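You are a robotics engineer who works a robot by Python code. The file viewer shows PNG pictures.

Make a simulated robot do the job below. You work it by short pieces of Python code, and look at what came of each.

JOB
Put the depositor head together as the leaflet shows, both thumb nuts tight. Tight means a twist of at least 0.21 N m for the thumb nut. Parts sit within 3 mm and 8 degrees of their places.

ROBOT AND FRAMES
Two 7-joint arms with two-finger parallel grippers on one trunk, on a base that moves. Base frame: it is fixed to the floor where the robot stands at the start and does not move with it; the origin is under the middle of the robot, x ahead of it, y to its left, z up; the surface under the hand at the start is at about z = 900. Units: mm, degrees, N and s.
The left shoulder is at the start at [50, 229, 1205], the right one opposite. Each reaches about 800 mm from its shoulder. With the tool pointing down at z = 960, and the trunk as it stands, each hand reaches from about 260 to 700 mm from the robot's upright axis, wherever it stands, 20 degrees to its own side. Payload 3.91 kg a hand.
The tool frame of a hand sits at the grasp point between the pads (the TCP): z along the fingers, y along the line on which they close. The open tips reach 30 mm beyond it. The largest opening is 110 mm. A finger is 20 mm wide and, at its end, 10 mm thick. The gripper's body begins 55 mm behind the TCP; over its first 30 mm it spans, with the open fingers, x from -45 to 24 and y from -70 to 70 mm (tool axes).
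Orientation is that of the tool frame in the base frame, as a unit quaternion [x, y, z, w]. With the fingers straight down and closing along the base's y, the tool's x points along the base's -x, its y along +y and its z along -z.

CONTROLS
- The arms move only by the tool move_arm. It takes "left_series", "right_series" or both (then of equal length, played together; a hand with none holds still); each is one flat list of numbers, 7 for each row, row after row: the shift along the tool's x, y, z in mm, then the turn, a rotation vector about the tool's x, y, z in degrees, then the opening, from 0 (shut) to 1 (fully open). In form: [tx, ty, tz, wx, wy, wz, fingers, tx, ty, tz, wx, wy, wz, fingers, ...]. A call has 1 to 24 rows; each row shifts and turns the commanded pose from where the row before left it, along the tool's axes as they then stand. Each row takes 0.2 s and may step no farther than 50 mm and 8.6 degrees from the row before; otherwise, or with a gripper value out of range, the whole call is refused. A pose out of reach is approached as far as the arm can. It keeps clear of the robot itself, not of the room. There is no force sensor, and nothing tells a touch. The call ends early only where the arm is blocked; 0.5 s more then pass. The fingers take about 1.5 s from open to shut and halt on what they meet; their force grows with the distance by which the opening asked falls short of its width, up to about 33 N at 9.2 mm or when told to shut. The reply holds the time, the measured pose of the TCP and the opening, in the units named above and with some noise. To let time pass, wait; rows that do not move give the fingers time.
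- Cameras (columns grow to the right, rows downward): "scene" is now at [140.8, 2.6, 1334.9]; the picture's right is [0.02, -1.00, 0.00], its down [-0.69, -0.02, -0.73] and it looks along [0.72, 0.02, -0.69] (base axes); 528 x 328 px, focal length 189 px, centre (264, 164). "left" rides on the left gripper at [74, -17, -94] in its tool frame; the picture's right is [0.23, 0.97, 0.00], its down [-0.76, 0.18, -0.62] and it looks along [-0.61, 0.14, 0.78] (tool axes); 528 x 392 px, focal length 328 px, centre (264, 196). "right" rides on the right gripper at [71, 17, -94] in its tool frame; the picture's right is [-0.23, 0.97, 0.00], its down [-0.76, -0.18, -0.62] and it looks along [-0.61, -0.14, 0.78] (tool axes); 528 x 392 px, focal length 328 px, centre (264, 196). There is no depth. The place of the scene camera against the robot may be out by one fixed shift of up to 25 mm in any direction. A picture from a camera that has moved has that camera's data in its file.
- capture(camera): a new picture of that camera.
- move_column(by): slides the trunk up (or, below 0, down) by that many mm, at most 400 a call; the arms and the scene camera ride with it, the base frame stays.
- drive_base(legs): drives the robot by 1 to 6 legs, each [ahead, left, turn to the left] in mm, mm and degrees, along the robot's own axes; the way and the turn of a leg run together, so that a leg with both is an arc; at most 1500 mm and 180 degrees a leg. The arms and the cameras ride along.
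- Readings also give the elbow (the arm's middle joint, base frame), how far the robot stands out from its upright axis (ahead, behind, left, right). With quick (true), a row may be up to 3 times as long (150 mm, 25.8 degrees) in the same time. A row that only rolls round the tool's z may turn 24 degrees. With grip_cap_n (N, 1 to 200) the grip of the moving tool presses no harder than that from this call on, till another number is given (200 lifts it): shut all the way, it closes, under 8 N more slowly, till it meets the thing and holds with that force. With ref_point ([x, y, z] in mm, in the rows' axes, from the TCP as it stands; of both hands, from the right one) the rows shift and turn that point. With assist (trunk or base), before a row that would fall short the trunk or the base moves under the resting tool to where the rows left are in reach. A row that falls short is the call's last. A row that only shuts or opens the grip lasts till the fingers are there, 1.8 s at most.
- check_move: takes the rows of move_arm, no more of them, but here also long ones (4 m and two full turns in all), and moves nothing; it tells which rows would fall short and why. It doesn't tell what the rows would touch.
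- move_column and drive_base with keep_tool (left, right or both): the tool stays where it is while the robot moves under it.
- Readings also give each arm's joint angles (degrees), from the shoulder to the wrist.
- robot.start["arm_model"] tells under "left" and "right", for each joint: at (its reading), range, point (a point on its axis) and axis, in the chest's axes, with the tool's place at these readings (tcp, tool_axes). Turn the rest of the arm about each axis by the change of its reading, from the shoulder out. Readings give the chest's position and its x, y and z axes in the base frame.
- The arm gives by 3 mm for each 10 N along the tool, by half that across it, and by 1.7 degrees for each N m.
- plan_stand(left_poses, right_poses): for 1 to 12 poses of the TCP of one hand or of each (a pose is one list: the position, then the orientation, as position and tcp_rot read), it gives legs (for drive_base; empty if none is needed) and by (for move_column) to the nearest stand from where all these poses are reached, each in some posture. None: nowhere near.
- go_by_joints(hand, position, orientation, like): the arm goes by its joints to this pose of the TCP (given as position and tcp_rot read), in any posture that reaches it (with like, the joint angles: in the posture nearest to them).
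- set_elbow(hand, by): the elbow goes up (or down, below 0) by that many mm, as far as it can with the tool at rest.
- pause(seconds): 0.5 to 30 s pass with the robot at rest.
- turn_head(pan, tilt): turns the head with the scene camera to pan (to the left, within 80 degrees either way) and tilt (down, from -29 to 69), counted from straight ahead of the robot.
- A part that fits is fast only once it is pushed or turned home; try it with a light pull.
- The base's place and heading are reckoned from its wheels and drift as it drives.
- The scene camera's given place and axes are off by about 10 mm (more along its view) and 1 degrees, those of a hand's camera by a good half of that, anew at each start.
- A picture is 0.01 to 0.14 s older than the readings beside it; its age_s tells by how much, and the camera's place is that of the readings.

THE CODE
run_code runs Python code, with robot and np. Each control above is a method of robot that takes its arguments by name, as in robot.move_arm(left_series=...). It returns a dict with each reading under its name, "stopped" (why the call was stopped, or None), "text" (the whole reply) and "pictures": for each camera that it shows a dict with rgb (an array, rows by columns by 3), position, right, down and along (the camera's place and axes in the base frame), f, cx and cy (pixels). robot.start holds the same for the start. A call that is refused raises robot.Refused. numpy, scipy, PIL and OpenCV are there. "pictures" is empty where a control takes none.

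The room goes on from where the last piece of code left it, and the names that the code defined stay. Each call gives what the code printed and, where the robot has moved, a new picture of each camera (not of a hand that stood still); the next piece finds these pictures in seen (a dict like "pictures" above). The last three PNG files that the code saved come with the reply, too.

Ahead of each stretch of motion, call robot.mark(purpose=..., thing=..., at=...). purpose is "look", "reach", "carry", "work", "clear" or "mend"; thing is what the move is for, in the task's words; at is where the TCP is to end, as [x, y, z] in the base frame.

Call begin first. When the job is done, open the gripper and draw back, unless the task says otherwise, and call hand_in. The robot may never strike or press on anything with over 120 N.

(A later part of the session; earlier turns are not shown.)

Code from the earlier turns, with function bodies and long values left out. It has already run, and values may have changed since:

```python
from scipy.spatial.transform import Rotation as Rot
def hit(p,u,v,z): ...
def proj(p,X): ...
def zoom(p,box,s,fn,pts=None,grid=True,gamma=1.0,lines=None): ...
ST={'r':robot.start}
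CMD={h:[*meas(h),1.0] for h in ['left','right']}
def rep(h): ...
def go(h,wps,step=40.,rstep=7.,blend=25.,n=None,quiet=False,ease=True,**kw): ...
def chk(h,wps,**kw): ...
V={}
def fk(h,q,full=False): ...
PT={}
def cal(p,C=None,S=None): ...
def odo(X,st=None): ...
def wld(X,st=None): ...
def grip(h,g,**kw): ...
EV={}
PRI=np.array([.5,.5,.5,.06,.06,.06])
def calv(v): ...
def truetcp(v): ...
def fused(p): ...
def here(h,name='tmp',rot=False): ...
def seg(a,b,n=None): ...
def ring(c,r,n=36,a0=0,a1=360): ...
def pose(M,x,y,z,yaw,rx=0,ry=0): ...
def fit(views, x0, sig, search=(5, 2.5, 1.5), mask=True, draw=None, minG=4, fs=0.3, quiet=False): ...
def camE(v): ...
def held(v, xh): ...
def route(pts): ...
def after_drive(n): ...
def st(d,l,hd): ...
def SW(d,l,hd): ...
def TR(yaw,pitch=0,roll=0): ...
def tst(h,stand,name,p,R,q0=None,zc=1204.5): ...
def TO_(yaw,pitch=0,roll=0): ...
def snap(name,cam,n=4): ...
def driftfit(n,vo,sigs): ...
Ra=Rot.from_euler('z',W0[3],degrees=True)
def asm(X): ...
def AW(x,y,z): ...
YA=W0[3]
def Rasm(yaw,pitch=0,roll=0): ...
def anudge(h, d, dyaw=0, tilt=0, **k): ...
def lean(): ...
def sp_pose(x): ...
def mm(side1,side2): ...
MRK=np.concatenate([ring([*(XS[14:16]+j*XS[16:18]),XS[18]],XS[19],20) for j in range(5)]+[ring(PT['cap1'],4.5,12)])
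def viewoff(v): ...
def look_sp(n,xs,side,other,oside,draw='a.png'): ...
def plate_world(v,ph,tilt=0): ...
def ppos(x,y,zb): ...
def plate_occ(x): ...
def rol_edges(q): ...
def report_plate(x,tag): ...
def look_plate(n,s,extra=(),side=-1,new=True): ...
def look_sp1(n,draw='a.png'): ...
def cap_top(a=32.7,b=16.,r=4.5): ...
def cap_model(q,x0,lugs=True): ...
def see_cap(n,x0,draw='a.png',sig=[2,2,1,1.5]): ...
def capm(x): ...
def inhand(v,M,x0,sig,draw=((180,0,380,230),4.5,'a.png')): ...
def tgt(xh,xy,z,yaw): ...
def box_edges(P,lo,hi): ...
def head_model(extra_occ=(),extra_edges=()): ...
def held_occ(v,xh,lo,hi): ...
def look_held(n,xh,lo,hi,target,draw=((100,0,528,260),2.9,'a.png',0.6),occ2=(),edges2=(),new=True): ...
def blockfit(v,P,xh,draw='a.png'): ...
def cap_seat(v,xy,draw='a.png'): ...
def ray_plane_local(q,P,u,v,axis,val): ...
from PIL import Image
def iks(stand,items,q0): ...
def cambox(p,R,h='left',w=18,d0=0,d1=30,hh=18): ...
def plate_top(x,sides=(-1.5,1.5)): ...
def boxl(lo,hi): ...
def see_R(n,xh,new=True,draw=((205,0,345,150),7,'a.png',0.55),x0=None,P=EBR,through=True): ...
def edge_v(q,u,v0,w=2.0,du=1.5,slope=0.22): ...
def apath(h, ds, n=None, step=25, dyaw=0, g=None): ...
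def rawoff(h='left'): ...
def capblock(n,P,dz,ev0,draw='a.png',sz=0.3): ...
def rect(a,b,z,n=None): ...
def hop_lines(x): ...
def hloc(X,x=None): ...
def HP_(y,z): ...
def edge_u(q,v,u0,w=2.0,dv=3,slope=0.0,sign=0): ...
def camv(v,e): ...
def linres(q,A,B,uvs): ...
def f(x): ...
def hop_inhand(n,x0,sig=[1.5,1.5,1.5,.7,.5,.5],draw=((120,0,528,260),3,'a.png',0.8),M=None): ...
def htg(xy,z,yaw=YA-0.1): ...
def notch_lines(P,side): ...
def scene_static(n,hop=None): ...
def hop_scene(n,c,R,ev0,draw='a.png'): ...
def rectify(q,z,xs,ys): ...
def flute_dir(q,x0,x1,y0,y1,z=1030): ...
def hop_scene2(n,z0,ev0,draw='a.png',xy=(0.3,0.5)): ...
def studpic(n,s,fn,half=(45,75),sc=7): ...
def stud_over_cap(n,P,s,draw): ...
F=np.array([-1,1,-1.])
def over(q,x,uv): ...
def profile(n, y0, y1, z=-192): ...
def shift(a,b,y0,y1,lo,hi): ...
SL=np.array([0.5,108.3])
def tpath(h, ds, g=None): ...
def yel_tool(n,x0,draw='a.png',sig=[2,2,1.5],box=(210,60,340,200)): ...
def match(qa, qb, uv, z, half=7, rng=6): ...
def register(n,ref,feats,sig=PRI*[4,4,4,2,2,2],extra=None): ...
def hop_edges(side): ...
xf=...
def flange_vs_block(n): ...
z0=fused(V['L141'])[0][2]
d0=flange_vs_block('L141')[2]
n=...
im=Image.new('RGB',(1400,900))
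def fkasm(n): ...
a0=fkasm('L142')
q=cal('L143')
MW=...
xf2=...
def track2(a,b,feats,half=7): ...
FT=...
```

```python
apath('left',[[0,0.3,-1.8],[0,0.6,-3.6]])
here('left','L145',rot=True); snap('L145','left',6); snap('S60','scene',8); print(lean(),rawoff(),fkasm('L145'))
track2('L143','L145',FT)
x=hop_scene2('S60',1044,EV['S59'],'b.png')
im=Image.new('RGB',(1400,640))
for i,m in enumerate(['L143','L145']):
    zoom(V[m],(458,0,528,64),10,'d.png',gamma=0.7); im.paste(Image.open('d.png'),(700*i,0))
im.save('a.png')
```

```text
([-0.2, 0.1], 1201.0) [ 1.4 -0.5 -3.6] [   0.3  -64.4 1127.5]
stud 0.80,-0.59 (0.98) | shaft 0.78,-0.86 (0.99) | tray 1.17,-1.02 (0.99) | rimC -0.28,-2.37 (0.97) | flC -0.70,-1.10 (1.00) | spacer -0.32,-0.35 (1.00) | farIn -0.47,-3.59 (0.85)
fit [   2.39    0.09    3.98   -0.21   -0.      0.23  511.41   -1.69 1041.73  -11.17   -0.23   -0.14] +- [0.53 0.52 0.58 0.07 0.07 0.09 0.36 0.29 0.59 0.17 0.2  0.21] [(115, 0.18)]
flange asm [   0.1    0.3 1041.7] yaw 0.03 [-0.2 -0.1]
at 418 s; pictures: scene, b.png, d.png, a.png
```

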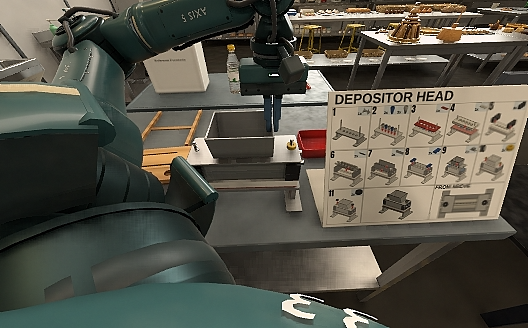

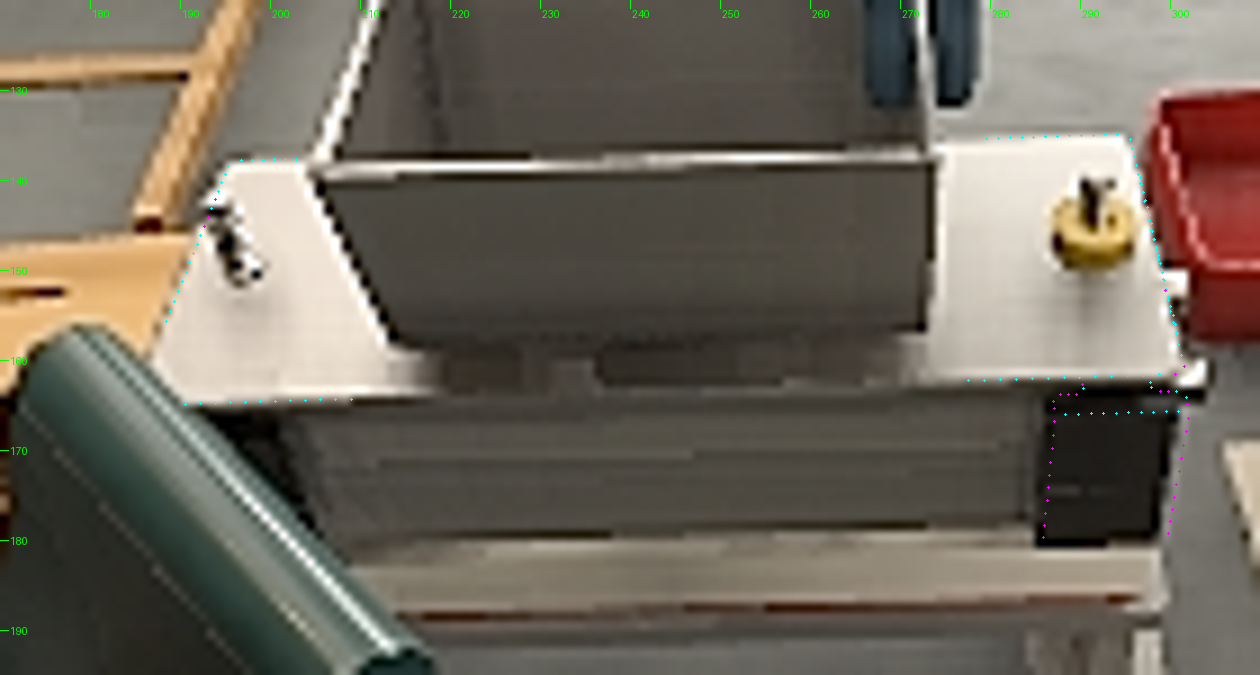

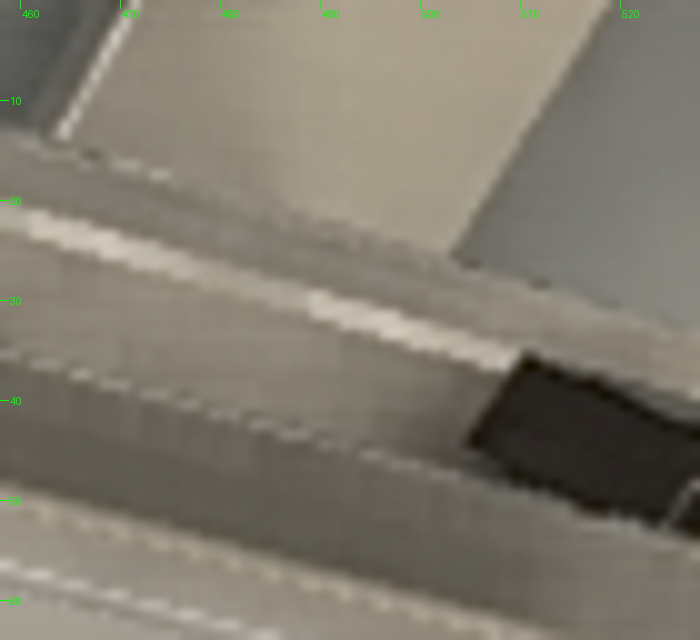

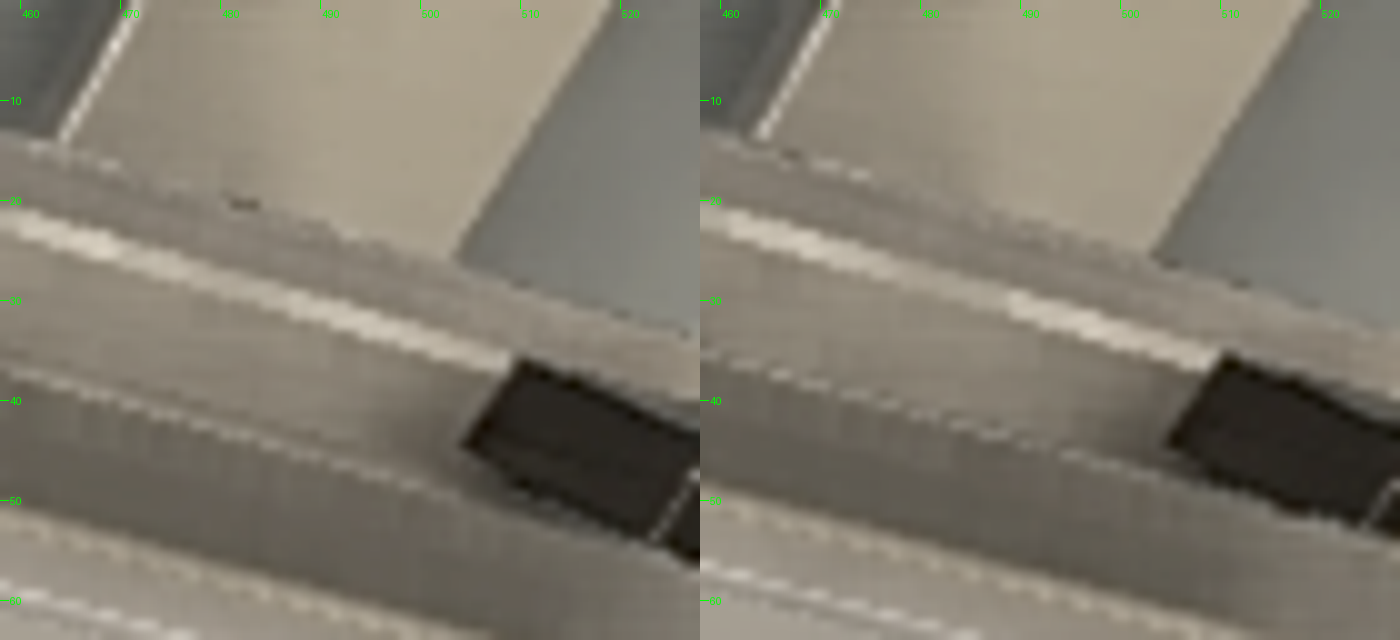

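```python
p0=CMD['left'][0].copy()
robot.mark(purpose='clear',thing='hopper',at=[float(v) for v in p0+[0,0,34]])
apath('left',[[-0.5,0,2.8]])
grip('left',0.17)
p0=CMD['left'][0].copy()
go('left',[(p0+[0,0,30],None,0.17),(odo(AW(22,-35,1163)),Rasm(10),0.3)],step=24,blend=8)
robot.mark(purpose='reach',thing='yellow spacer',at=[float(v) for v in odo([*PT['yel1'][:2],931])])
L=route([st(-303,28,-30)]); print(L)
r=robot.drive_base(legs=L); print(r['stopped'],r['robot x, y, heading']); ST['r']=r
r=robot.turn_head(pan=33,tilt=44); ST['r']=r
after_drive(12)
here('left','L146',rot=True); snap('L146','left',6); snap('S61','scene',8); rep('left')
q=cal('S61'); ks=['leafTL','leafBL','leafBR','sRtop','sLtop','yel1']
zoom(q,(180,80,380,240),6.5,'b.png',pts=[PT[k] for k in ks])
for k in ks: print(k,proj(q,PT[k]).round(1))
zoom(cal('L146'),(0,0,528,260),2.5,'a.png',pts=[PT['sLtop'],PT['nut1']])
```

```text
gap 18.5 t 419.5
left at [ 509.5   -3.2 1158.5] err [ 1.   0.1 -4.5] rot err [0.3 0.4 0.1] gap 33.2 J [116.7, 78.6, -89.1, 119.7, -70.8, 110.6, -77.7] elb [578.3, 270.1, 1238.7] t 420.8
[[-5.908844502146943, 7.624309623304456, 18.185428158500308]]
None [55.6, 150.4, -45.2]
left at [ 532.6  157.1 1159.8] err [-0.6 -0.1  0.1] rot err [-0.1 -0.   0.1] gap 33.2 J [116.7, 78.8, -89.0, 119.8, -70.8, 110.5, -77.8] elb [514.5, 437.8, 1238.8] t 423.6
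leafTL [360.7  95.6]
leafBL [343.3 235.3]
leafBR [538.9 241.4]
sRtop [317.8 143.4]
sLtop [219.5 140.9]
yel1 [117.3 149.1]
at 424 s; pictures: scene, right, left, b.png, a.png
```

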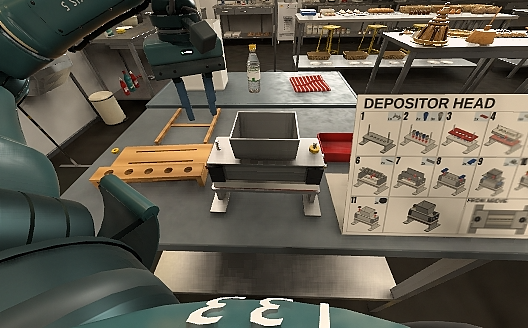

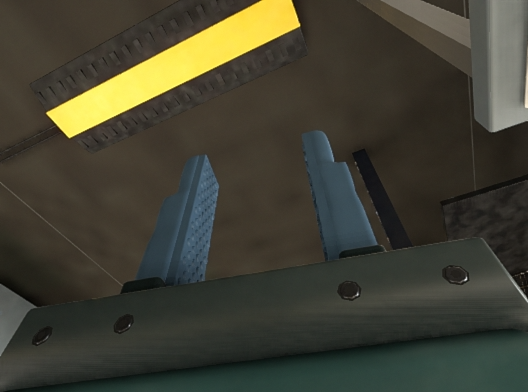

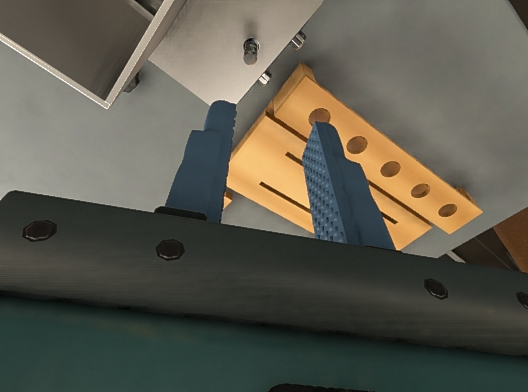

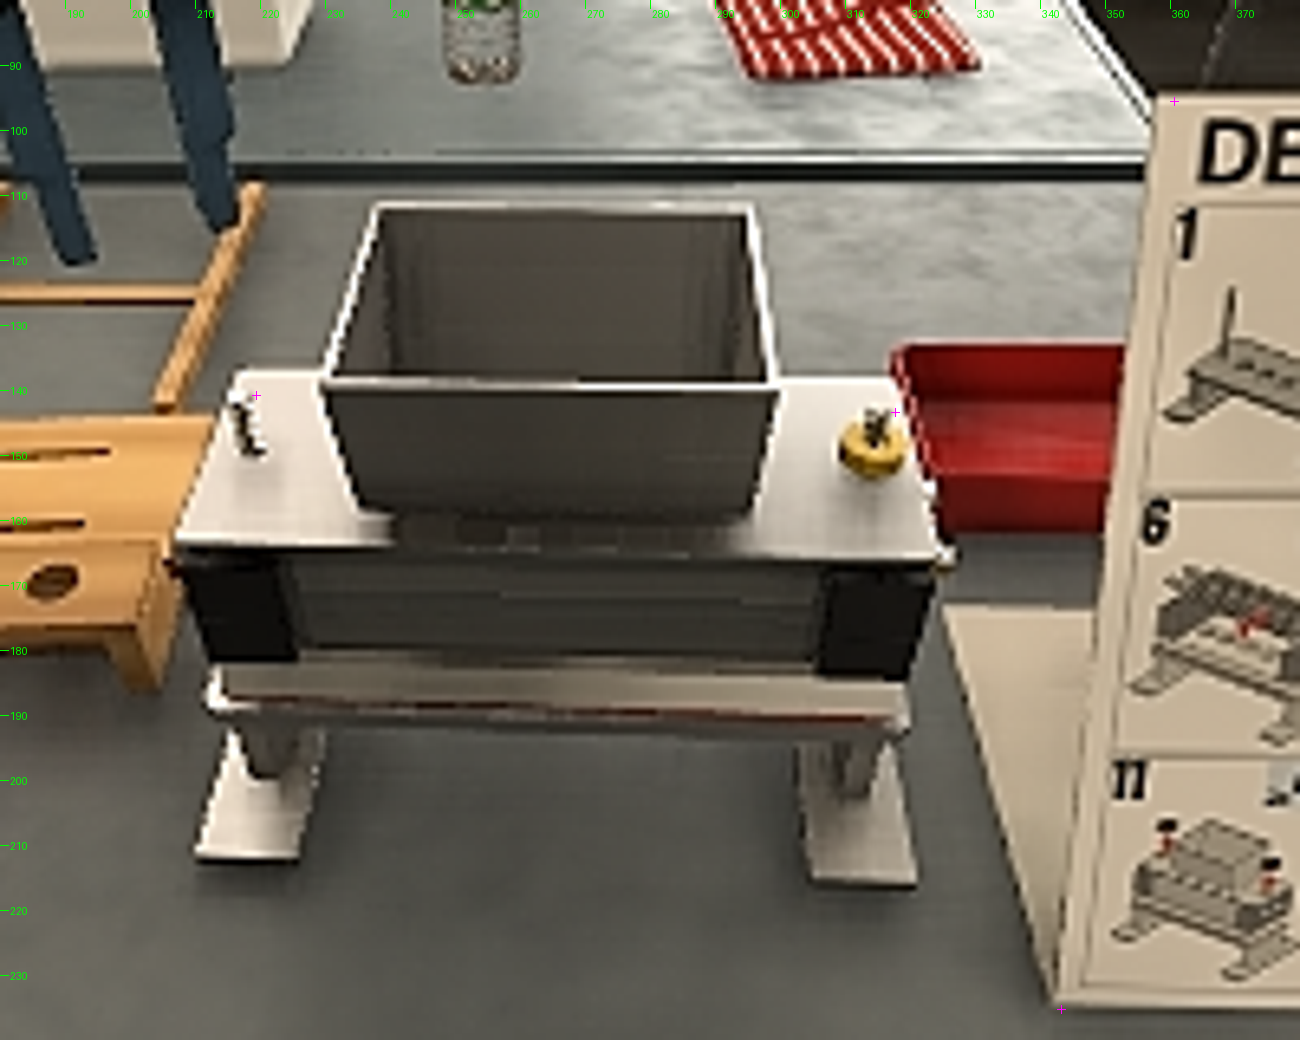

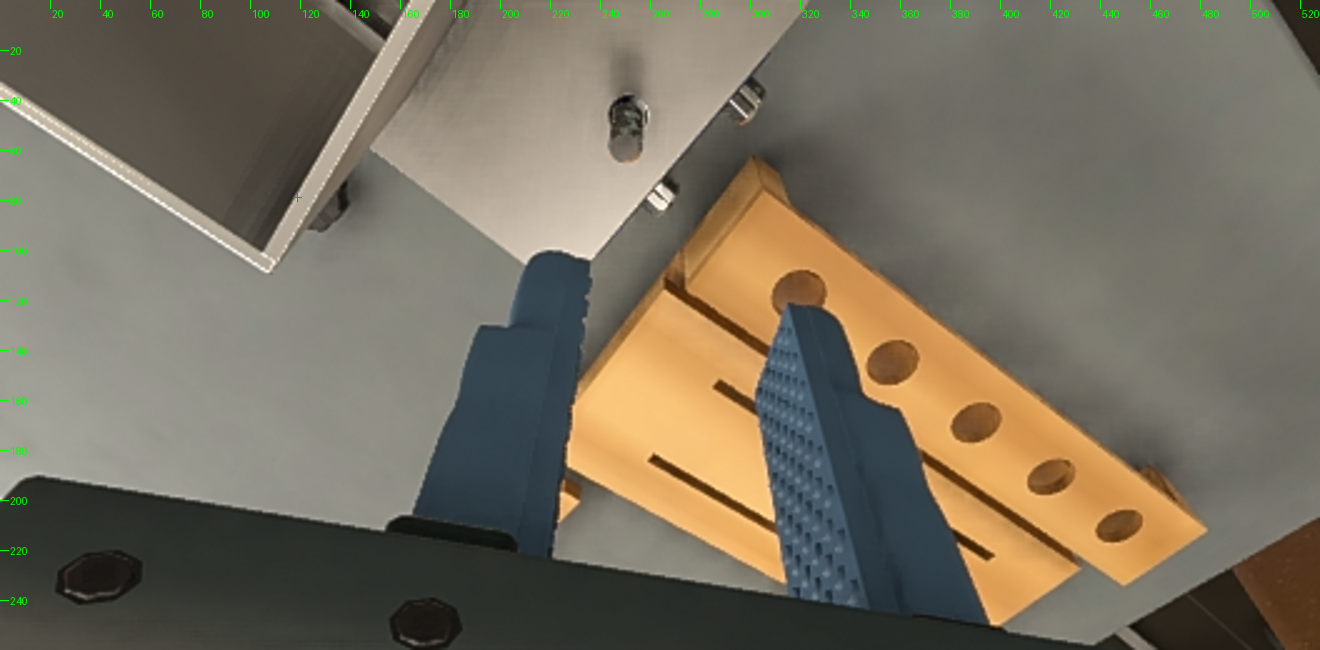

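```python
PT['sRtop']=AW(0.15,-107.1,1068.4); PT['sLtop']=AW(0.5,108.3,1068.4)
zoom(cal('L146'),(230,25,275,75),18,'b.png',gamma=0.8)
q=cal('L146'); print([ (k,proj(q,PT[k]).round(1)) for k in('sLtop','rkA','rkB')])
driftfit(12,{'L146':{'sLtop':(250.2,57.6),'rkA':(305,76),'rkB':(482.5,212)},'S61':{'leafTL':(357.8,94.5),'leafBL':(342.2,234.8),'sRtop':(315,142.6),'sLtop':(216.8,141)}},(0.6,0.6))
q=cal('L146'); MM=np.concatenate([MRK[:len(MRK)],ring(PT['sLtop'],3.05,16)])
e=fit([(camE('L146'),lambda x:MM)],EV['L146'],PRI*[3,3,3,1.5,1.5,1.5],search=(4,2,1.5),draw={0:((220,20,500,250),4.5,'a.png')})
EV['L146']=e; print(Ra.inv().apply(viewoff('L146')))
```

```text
[('sLtop', array([246.8,  61.3])), ('rkA', array([303. ,  78.5])), ('rkB', array([477.4, 215.6]))]
[ 18.58 -37.83   4.02   0.12   0.17  -0.07  -0.01   0.02   0.02   2.42   0.99   1.01  -0.02   0.29   0.12] 
res [-0.4  0.2  1.  -0.3  0.   0.5  0.2  0.3 -0.1 -0.2  0.4  0.3  0.1  0.3 -0.6 -0.8  1.2  0.4  0.   0.3  1.2  0.5  0.5 -0.1  1.   0.4]
stand [-301.7   32.8] -30.58040676880543
fit [-0.69 -0.35 -0.73 -0.03 -0.01  0.05] +- [0.32 0.46 0.58 0.07 0.06 0.06] [(92, 0.1)]
[-0.  -1.   0.4]
at 424 s; pictures: b.png, a.png
```

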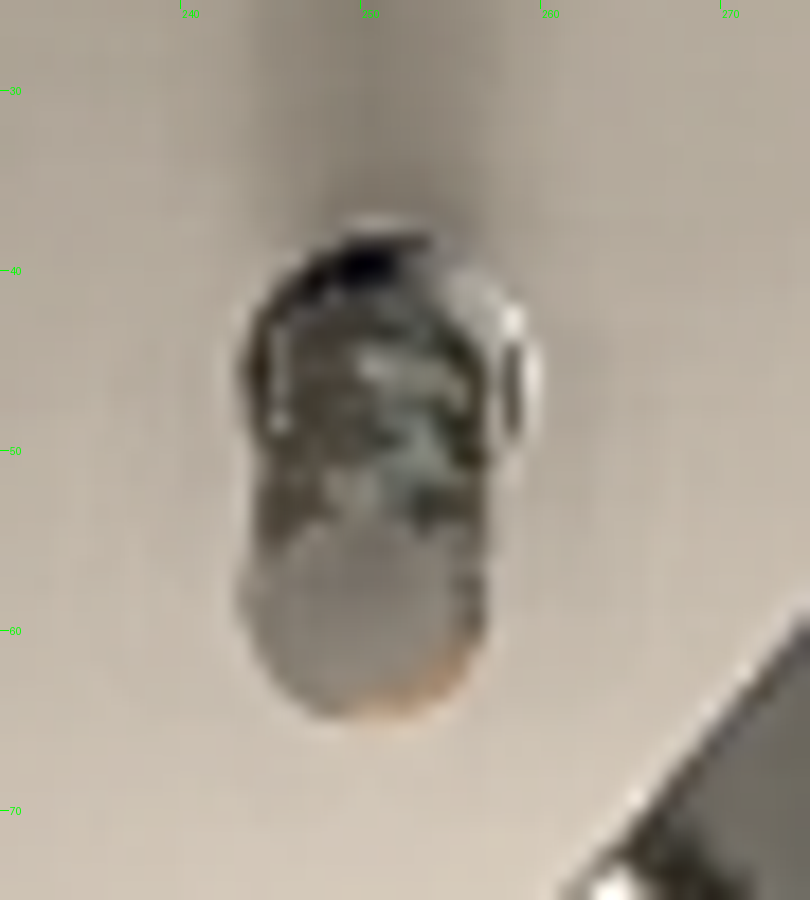

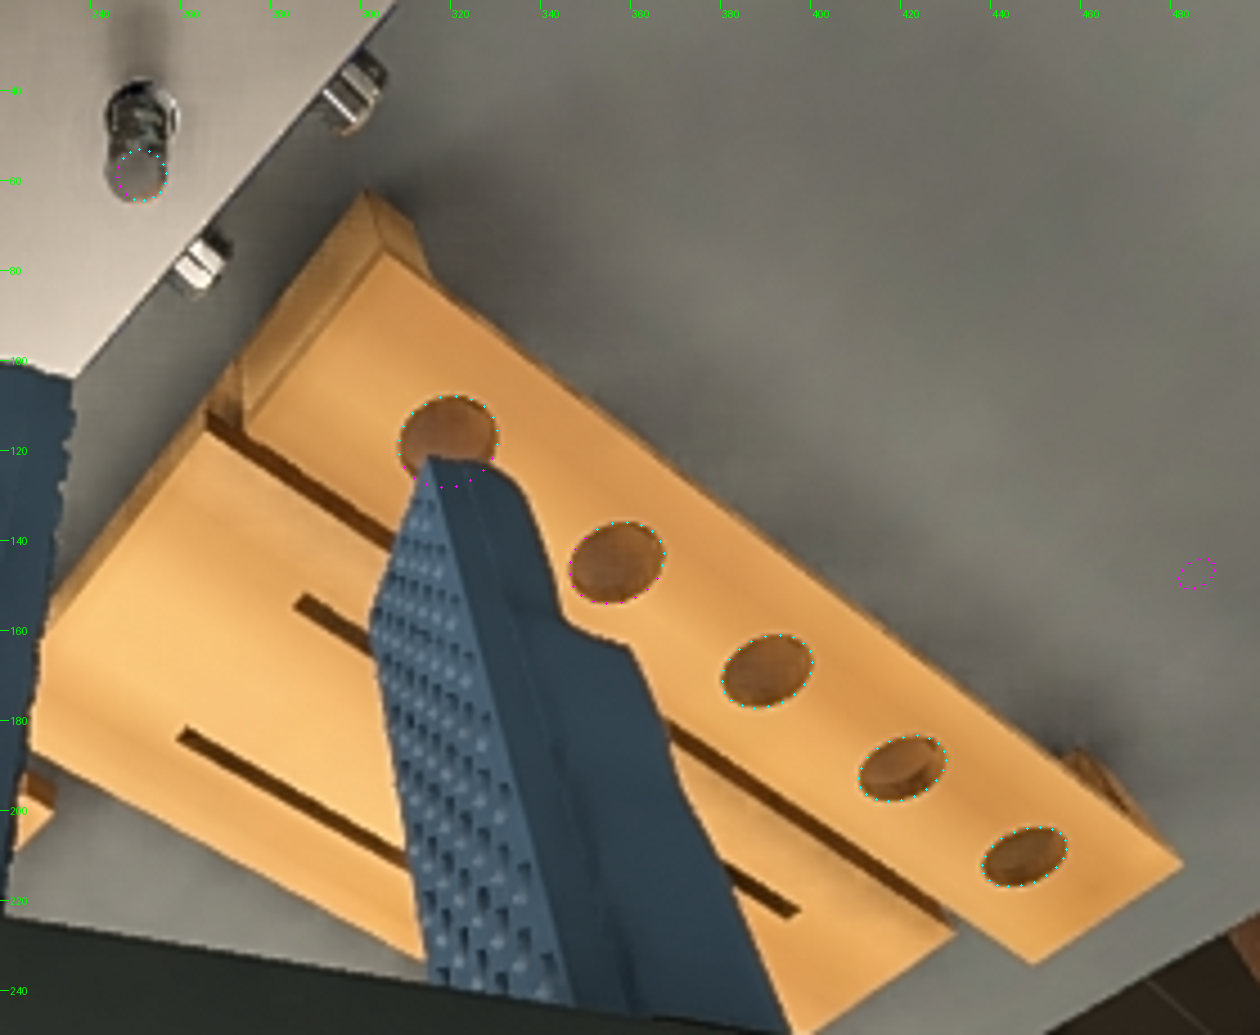

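```python
Y=np.array([763.5,494.7,907.5])
W=[(odo([Y[0]-45,Y[1]-85,1050]),TO_(62),0.32),(odo([Y[0]-2,Y[1]-4,985]),TO_(70),0.32),(odo([Y[0],Y[1],948]),TO_(70),0.32)]
chk('left',W)
go('left',W,step=36,blend=25)
here('left','L147',rot=True); snap('L147','left',6)
yt=yel_tool('L147',F*truetcp('L147')[1].inv().apply(Y-truetcp('L147')[0]),sig=[4,4,1.5]); print(lean(),rawoff(),fused(V['L147'])[0][2]+yt[2])
```

```text
every row is in reach
left at [783.3 515.5 948.7] err [1.1 0.6 0.7] rot err [-0.  -0.   0.1] gap 34.2 J [88.8, 88.2, -106.6, 40.1, -76.3, 78.7, -128.8] elb [492.7, 472.8, 1192.7] t 427.3
fit [ -0.28  -1.33 -42.18] +- [0.17 0.06 0.39] [(78, 0.1)]
([0.0, 0.0], 1200.0) [-2.2 -1.  -1.3] 906.6412637543037
at 427 s; pictures: scene, left, a.png
```

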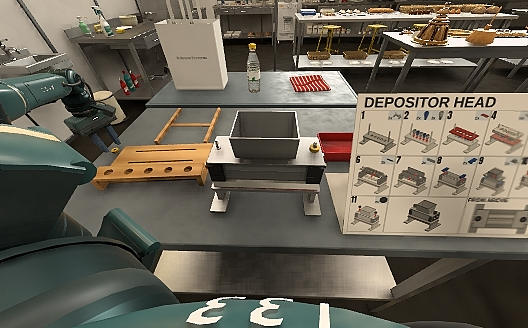

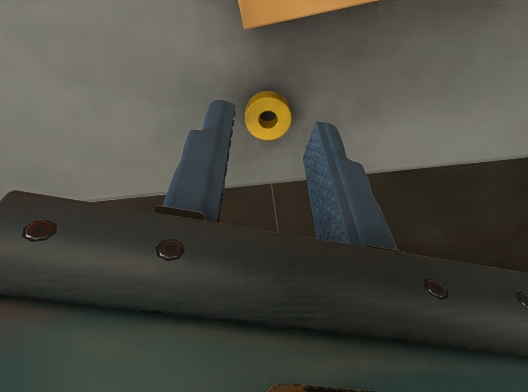

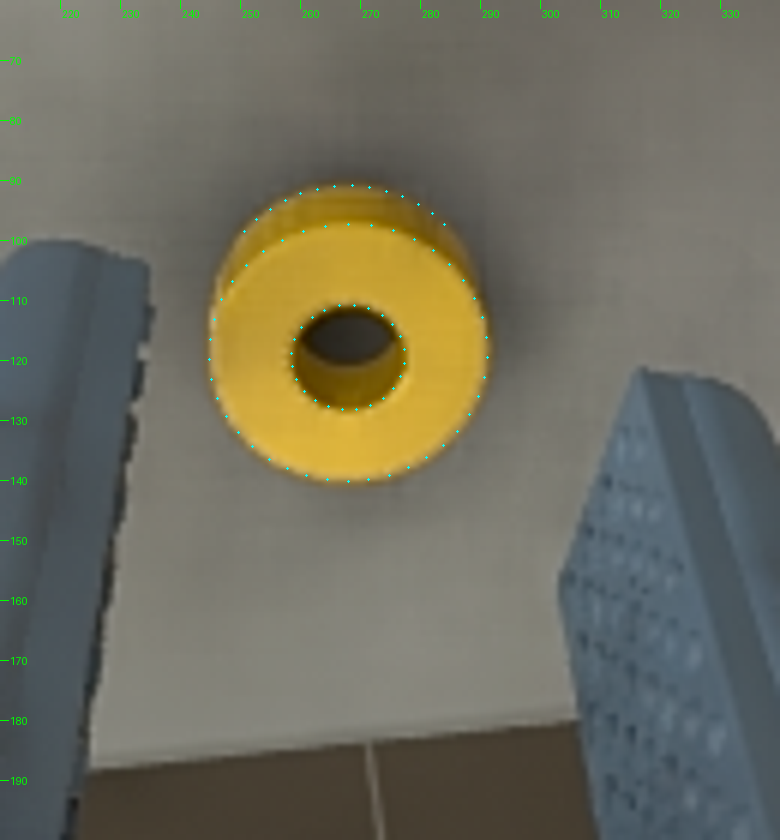

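```python
tpath('left',[[0.1,-0.4,5],[0.2,-0.6,12.5],[0.2,-0.6,17.4]])
here('left','L148',rot=True); snap('L148','left',6); yt=yel_tool('L148',[0,-0.5,-24.7]); print(lean(),rawoff())
if yt[2]<-25.3: tpath('left',[[0,0,-yt[2]-24.3]])
grip('left',0)
here('left','L149',rot=True); snap('L149','left',6); yt=yel_tool('L149',[yt[0],-0.25,-24.3]); print(lean(),rawoff())
```

```text
fit [ -0.84  -0.22 -23.11] +- [0.16 0.06 0.31] [(78, 0.09)]
([-0.1, -0.1], 1200.1) [-2.5 -1.2  0.3]
gap 20.9 t 429.0
fit [ -0.74  -0.16 -23.19] +- [0.21 0.08 0.43] [(56, 0.1)]
([0.0, 0.0], 1200.0) [-2.5 -1.1  0.4]
at 429 s; pictures: scene, left, a.png
```

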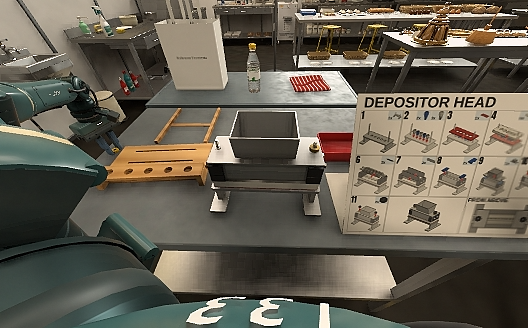

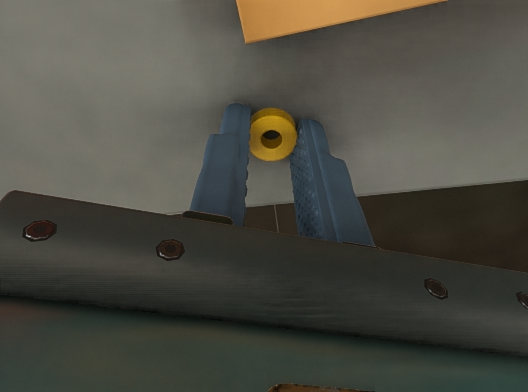

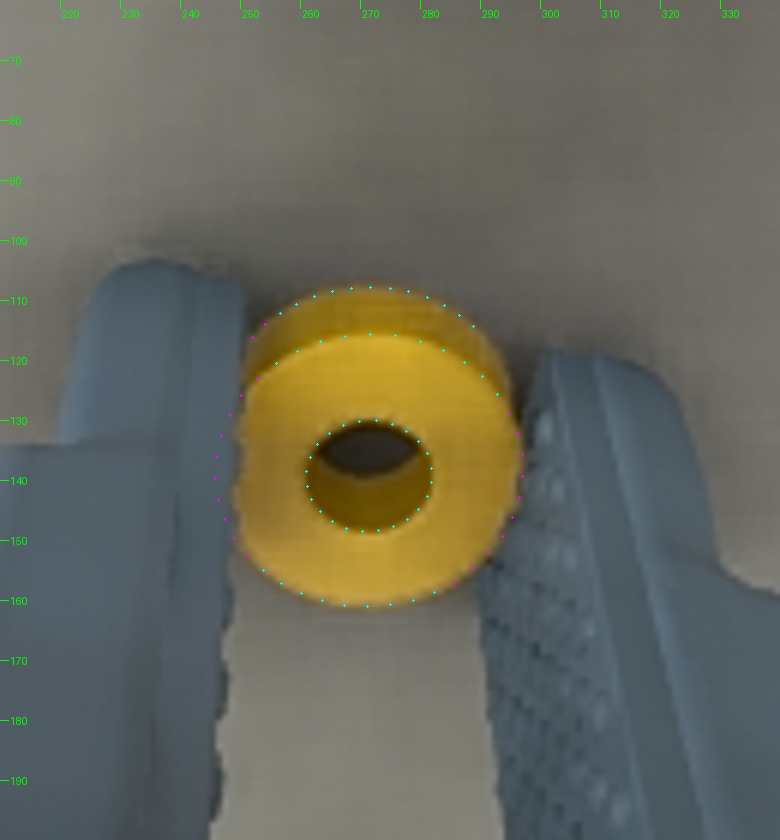

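```python
xh=np.r_[yt,0,0,0]
p,R=tgt(xh,SL+[0.3,1.0],1089,YA+20)
robot.mark(purpose='carry',thing='yellow spacer',at=[float(v) for v in tgt(xh,SL,1054,YA+20)[0]])
p0=CMD['left'][0].copy()
go('left',[(p0+[0,0,55],None,0),(tgt(xh,[80,330],1070,YA+45)[0],Rasm(48),0),(tgt(xh,[6,128],1101,YA+20)[0],R,0),(p,R,0)],step=36,blend=25)
here('left','L150',rot=True); snap('L150','left',6); print(lean(),rawoff())
yt=yel_tool('L150',yt,draw='d.png'); print(asm(held('L150',xh)[0]))
MRK2=MRK[:100] if len(MRK)>100 else MRK
q=cal('L150')
e=fit([(camE('L150'),lambda x:MRK)],EV['L146'],PRI*[3,3,3,1.5,1.5,1.5],search=(4,2,1.5),draw={0:((220,20,528,250),4,'b.png')}); EV['L150']=e; print(asm(held('L150',xh)[0]))
zoom(calv('L150'),(240,80,305,165),12,'a.png',gamma=0.9,pts=[AW(*SL,z) for z in(1046.5,1068.4)])
```

```text
left at [ 524.4  142.8 1113.1] err [-1.6  0.2  0.9] rot err [0. 0. 0.] gap 20.9 J [98.4, 78.7, -78.3, 124.5, -77.1, 105.2, -82.3] elb [516.0, 430.5, 1219.1] t 432.9
([0.0, 0.0], 1202.7) [-0.8 -0.4  0.9]
fit [ -0.87  -0.17 -22.94] +- [0.25 0.1  0.49] [(50, 0.19)]
[  -0.6  109.  1089.5]
fit [-0.84 -1.35 -1.14 -0.01  0.    0.  ] +- [0.39 0.5  0.71 0.08 0.07 0.06] [(89, 0.1)]
[  -1.6  107.3 1089.6]
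at 433 s; pictures: scene, left, d.png, b.png, a.png
```

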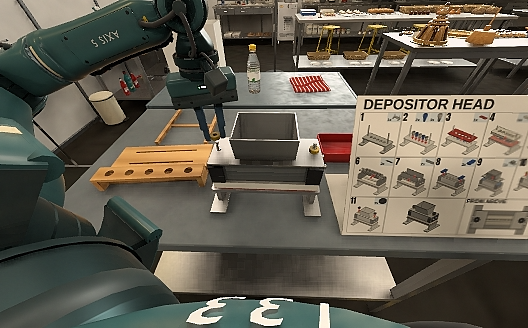

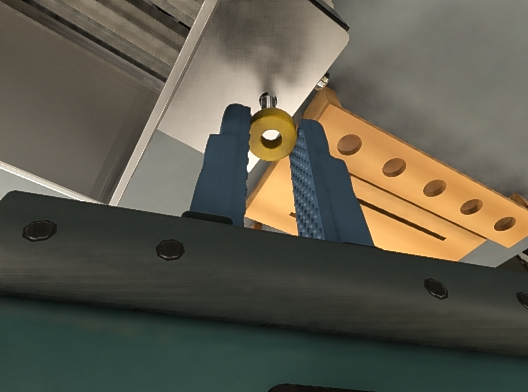

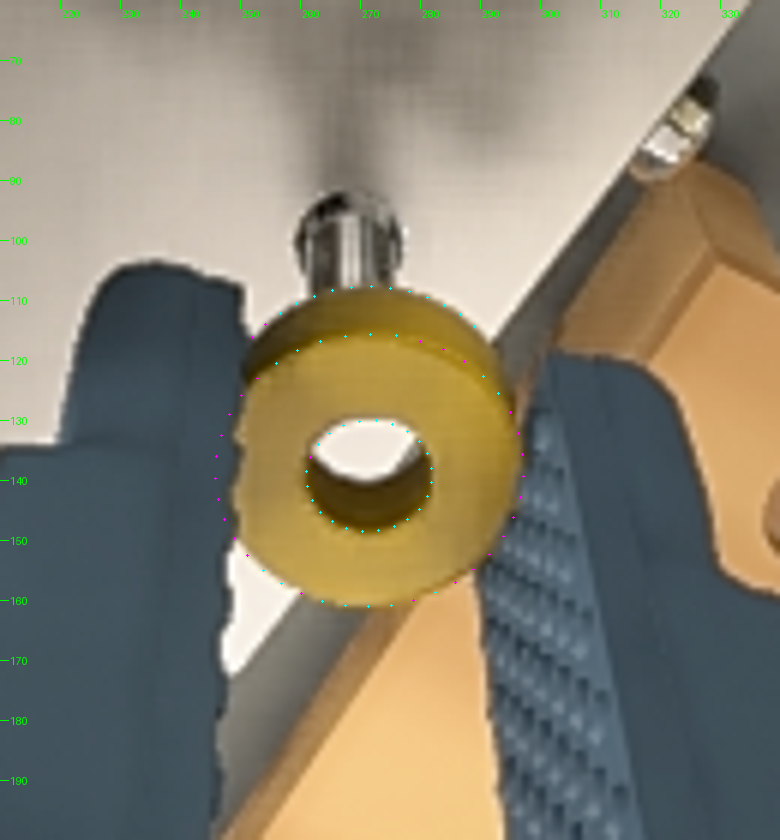

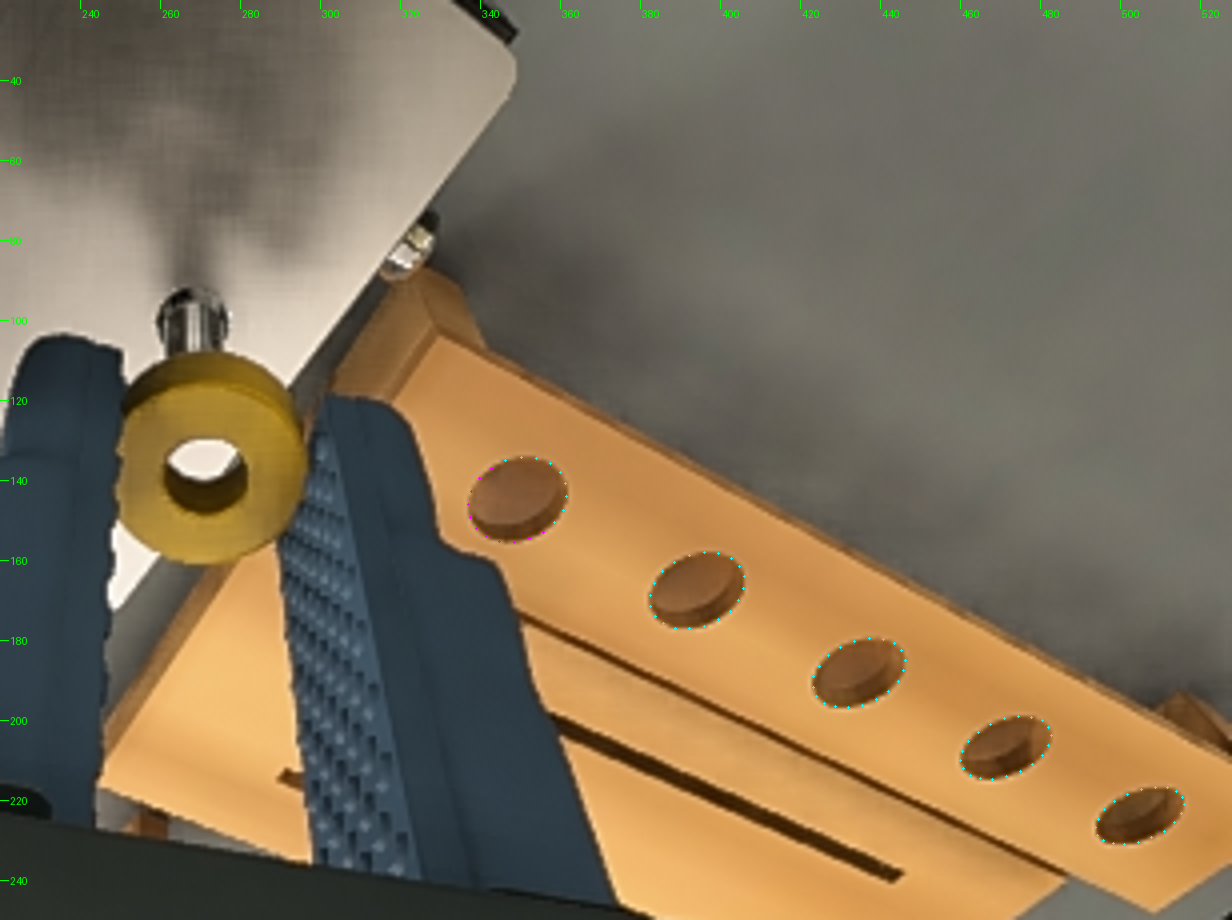

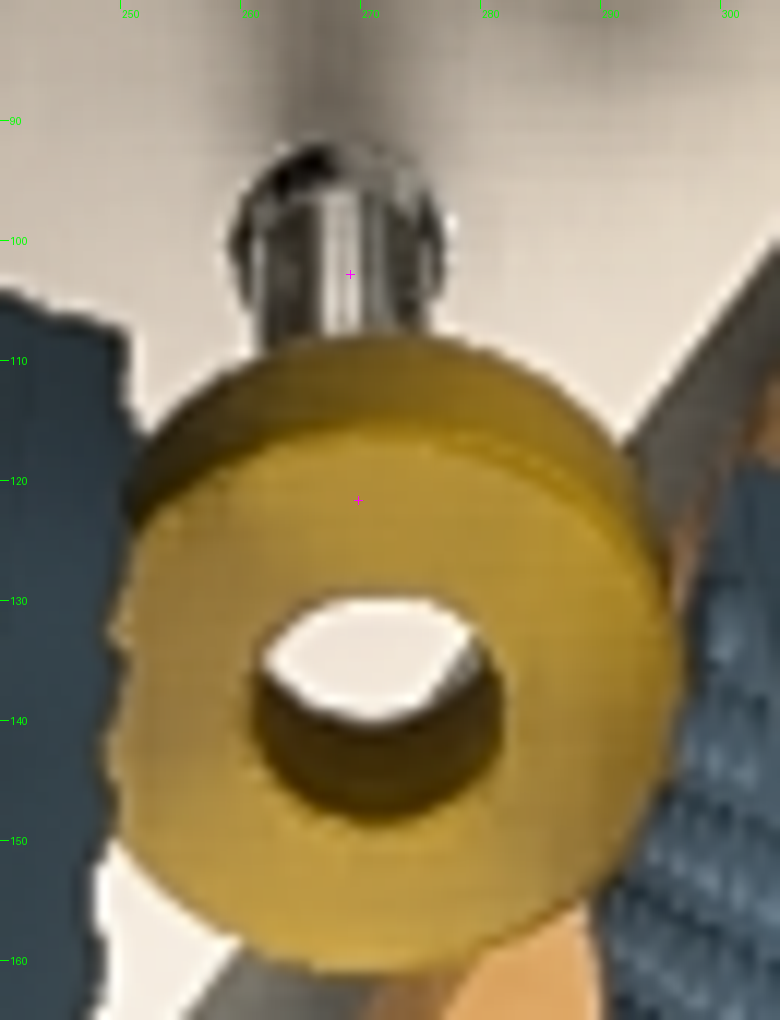

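```python
anudge('left',[1.9,0.6,-10],0,n=3)
here('left','L151',rot=True); snap('L151','left',6); print(lean(),rawoff(),asm(held('L151',xh)[0]))
e=fit([(camE('L151'),lambda x:MRK)],EV['L150'],PRI*[2,2,2,1.5,1.5,1.5],search=(4,2,1.5)); EV['L151']=e; print(asm(held('L151',xh)[0]))
zoom(calv('L151'),(240,80,305,165),12,'a.png',gamma=0.9,pts=[AW(*SL,z) for z in(1046.5,1068.4)])
```

```text
([0.0, 0.0], 1202.7) [-0.  -0.9  0.2] [   0.6  110.  1080.2]
fit [-0.84 -0.83 -0.95 -0.03 -0.02  0.03] +- [0.35 0.45 0.62 0.08 0.07 0.06] [(88, 0.09)]
[   0.1  108.6 1080.5]
at 434 s; pictures: scene, left, a.png
```

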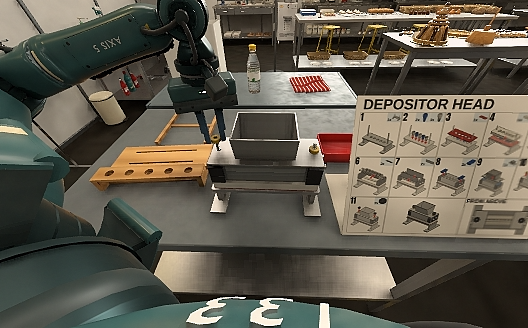

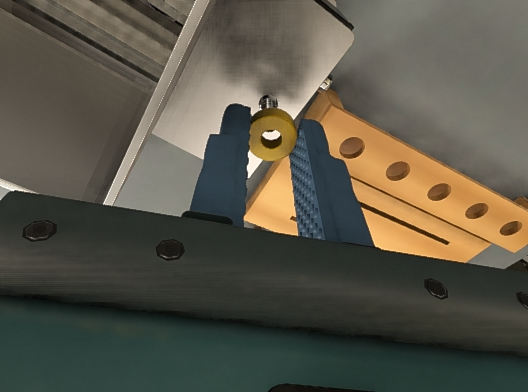

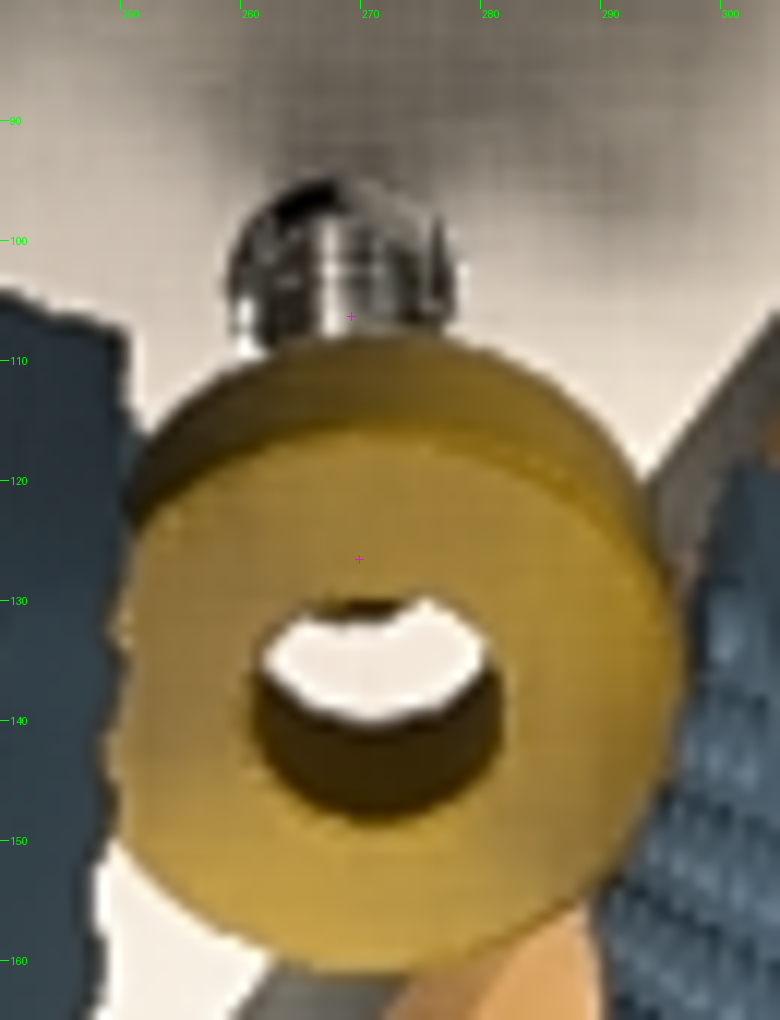

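```python
apath('left',[[0.2,-0.5,-1.5],[0.2,-0.5,-4.5],[0.2,-0.5,-7.5],[0.2,-0.5,-11]])
here('left','L152',rot=True); snap('L152','left',6); ro=rawoff(); print(lean(),ro,asm(held('L152',xh)[0]))
zoom(cal('L152'),(240,95,305,165),12,'a.png',gamma=0.9)
```

```text
([0.0, 0.0], 1202.7) [-0.4 -0.5 -0.3] [   1.1  109.1 1069.8]
at 435 s; pictures: scene, left, a.png
```

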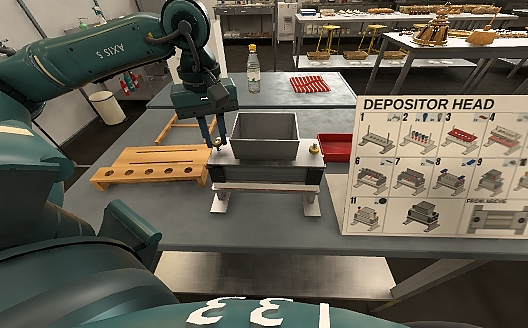

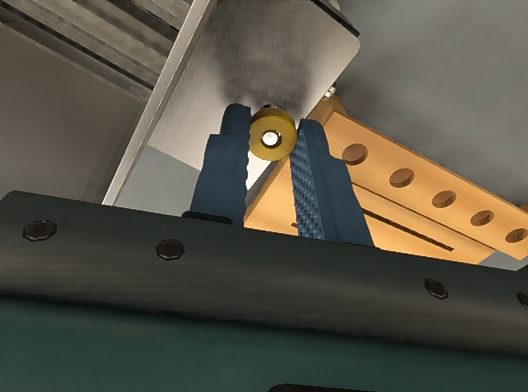

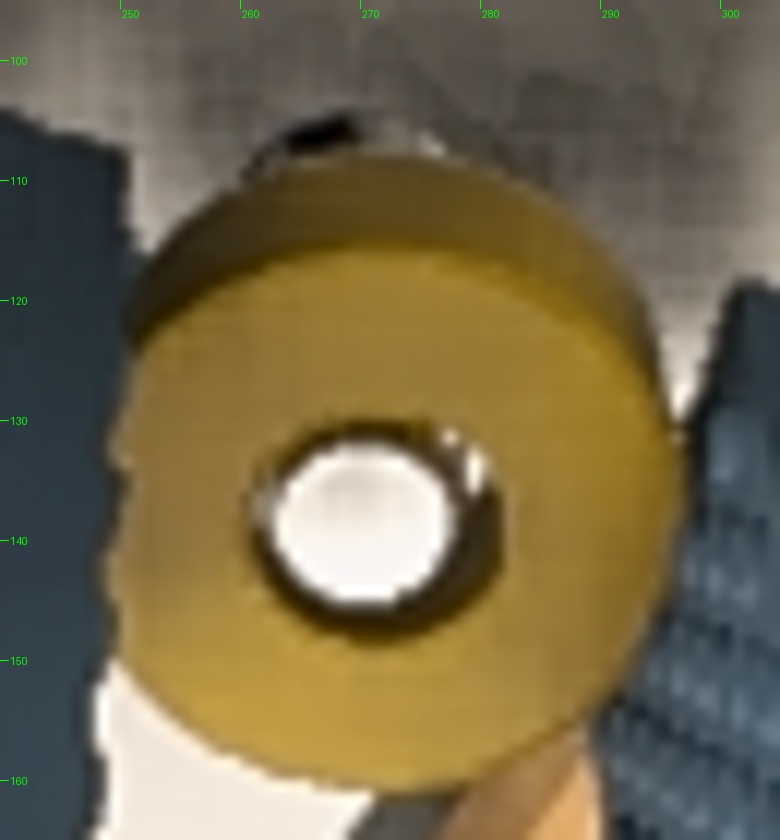

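```python
tpath('left',[[0,-0.3,3.5],[0,-0.4,8.5],[0,-0.4,13],[0,-0.4,15.8]])
here('left','L153',rot=True); snap('L153','left',6); ro=rawoff(); print(lean(),ro,asm(held('L153',xh)[0]))
if ro[2]>-1.6:
    tpath('left',[[0,0,1.8]])
    here('left','L153',rot=True); snap('L153','left',6); ro=rawoff(); print(lean(),ro,asm(held('L153',xh)[0]))
zoom(cal('L153'),(240,95,305,175),12,'a.png',gamma=0.9)
```

```text
([-0.6, 0.1], 1202.9) [-1.  -1.9 -2.7] [   2.   109.9 1056.3]
at 436 s; pictures: scene, left, a.png
```

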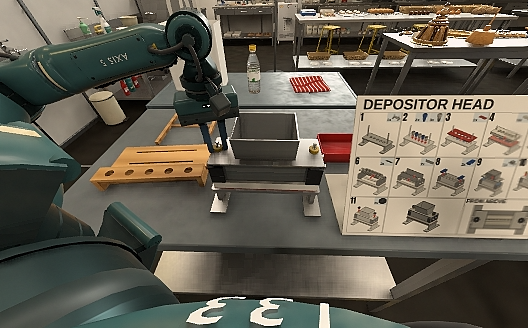

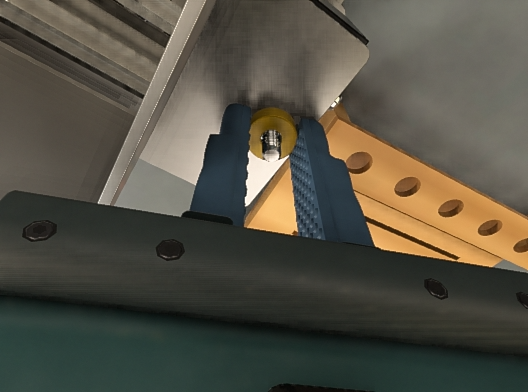

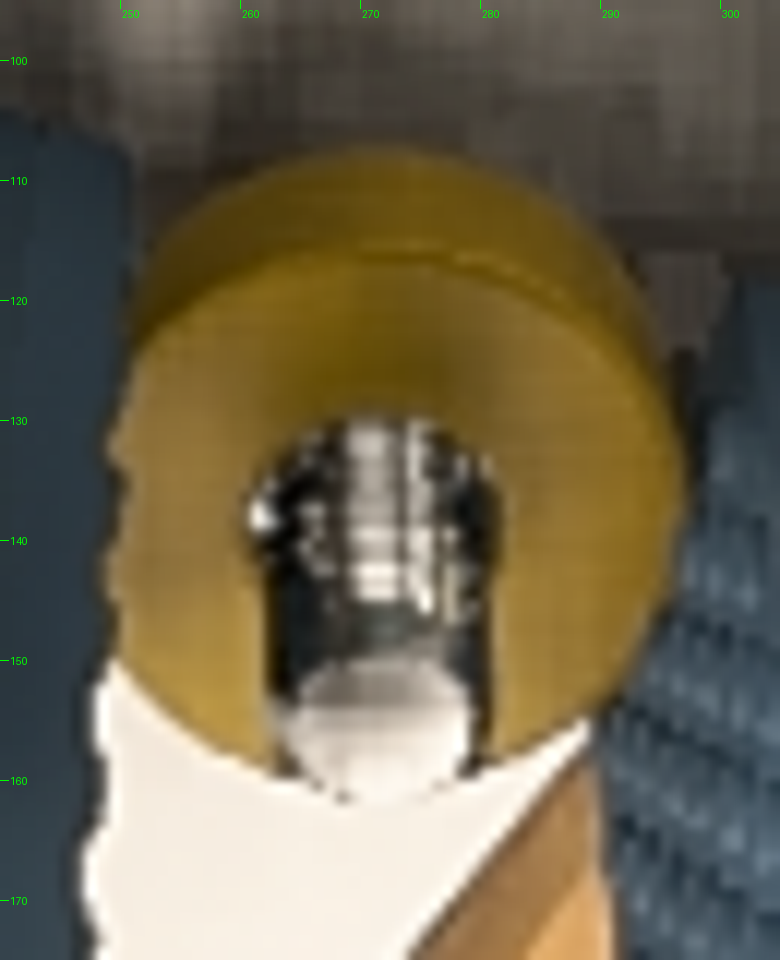

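```python
stand=(-301.7,32.8,-30.58)
def armpts(q,stand,zc=1202.):
    S=SW(*stand); Z=Rot.from_euler('z',S[2],degrees=True); a,b,pts=fk('left',q,True); return Z.apply(np.array(list(pts)+[a]))+[S[0],S[1],zc]
HPTS=np.concatenate([np.linspace(AW(*a,1114.5),AW(*b,1114.5),30) for a,b in[((-52,65),(52,65)),((52,65),(52,-65)),((-52,-65),(52,-65)),((-52,65),(-52,-65))]]+[[PT['sLtop']+[0,0,6],PT['sRtop']+[0,0,6]]])
def segd(A,B,P):
    t=np.clip((P-A)@(B-A)/((B-A)@(B-A)),0,1); return np.linalg.norm(P-A-t[:,None]*(B-A),axis=1).min()
q0=ST['r']['left_joint angles']
for nm,p,R in [('nut1',[*PT['nut1'][:2],933],TR(130)),('nut1 hi',[*PT['nut1'][:2],1000],TR(130)),('relay',[*PT['yelR'][:2],933],TR(130))]:
    q=tst('left',stand,nm,p,R,q0); P=armpts(q,stand); print(asm(P).round(0).tolist()); print('forearm axis to hopper',round(segd(P[3],P[5],HPTS)),'wrist axis',round(segd(P[5],P[-1],HPTS)))
zoom(V['L110'],(405,165,500,245),11,'a.png',gamma=0.55)
zoom(V['L109'],(285,70,335,125),18,'b.png',gamma=0.6)
```

```text
left  nut1       e=   0.0 [82, 58, -93, 89, -94, 80, 13] elbow [141.0, 329.0] 1177
[[-329.0, 112.0, 1202.0], [-297.0, 167.0, 1202.0], [-215.0, 211.0, 1195.0], [-15.0, 296.0, 1175.0], [47.0, 222.0, 1156.0], [141.0, 45.0, 1121.0], [141.0, 45.0, 1066.0], [141.0, 45.0, 930.0]]
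forearm axis to hopper 67 wrist axis 89
left  nut1 hi    e=   0.0 [93, 59, -97, 91, -88, 86, 13] elbow [140.0, 333.0] 1212
[[-329.0, 112.0, 1202.0], [-297.0, 167.0, 1202.0], [-216.0, 212.0, 1205.0], [-16.0, 300.0, 1209.0], [46.0, 224.0, 1203.0], [141.0, 45.0, 1188.0], [141.0, 45.0, 1133.0], [141.0, 45.0, 997.0]]
forearm axis to hopper 101 wrist axis 89
left  relay      e=   0.0 [83, 19, -94, 36, -89, 81, -2] elbow [155.0, 122.0] 1168
[[-329.0, 112.0, 1202.0], [-297.0, 167.0, 1202.0], [-206.0, 150.0, 1192.0], [1.0, 89.0, 1165.0], [80.0, 32.0, 1151.0], [215.0, -117.0, 1121.0], [215.0, -117.0, 1066.0], [215.0, -117.0, 930.0]]
forearm axis to hopper 39 wrist axis 172
at 436 s; pictures: a.png, b.png
```

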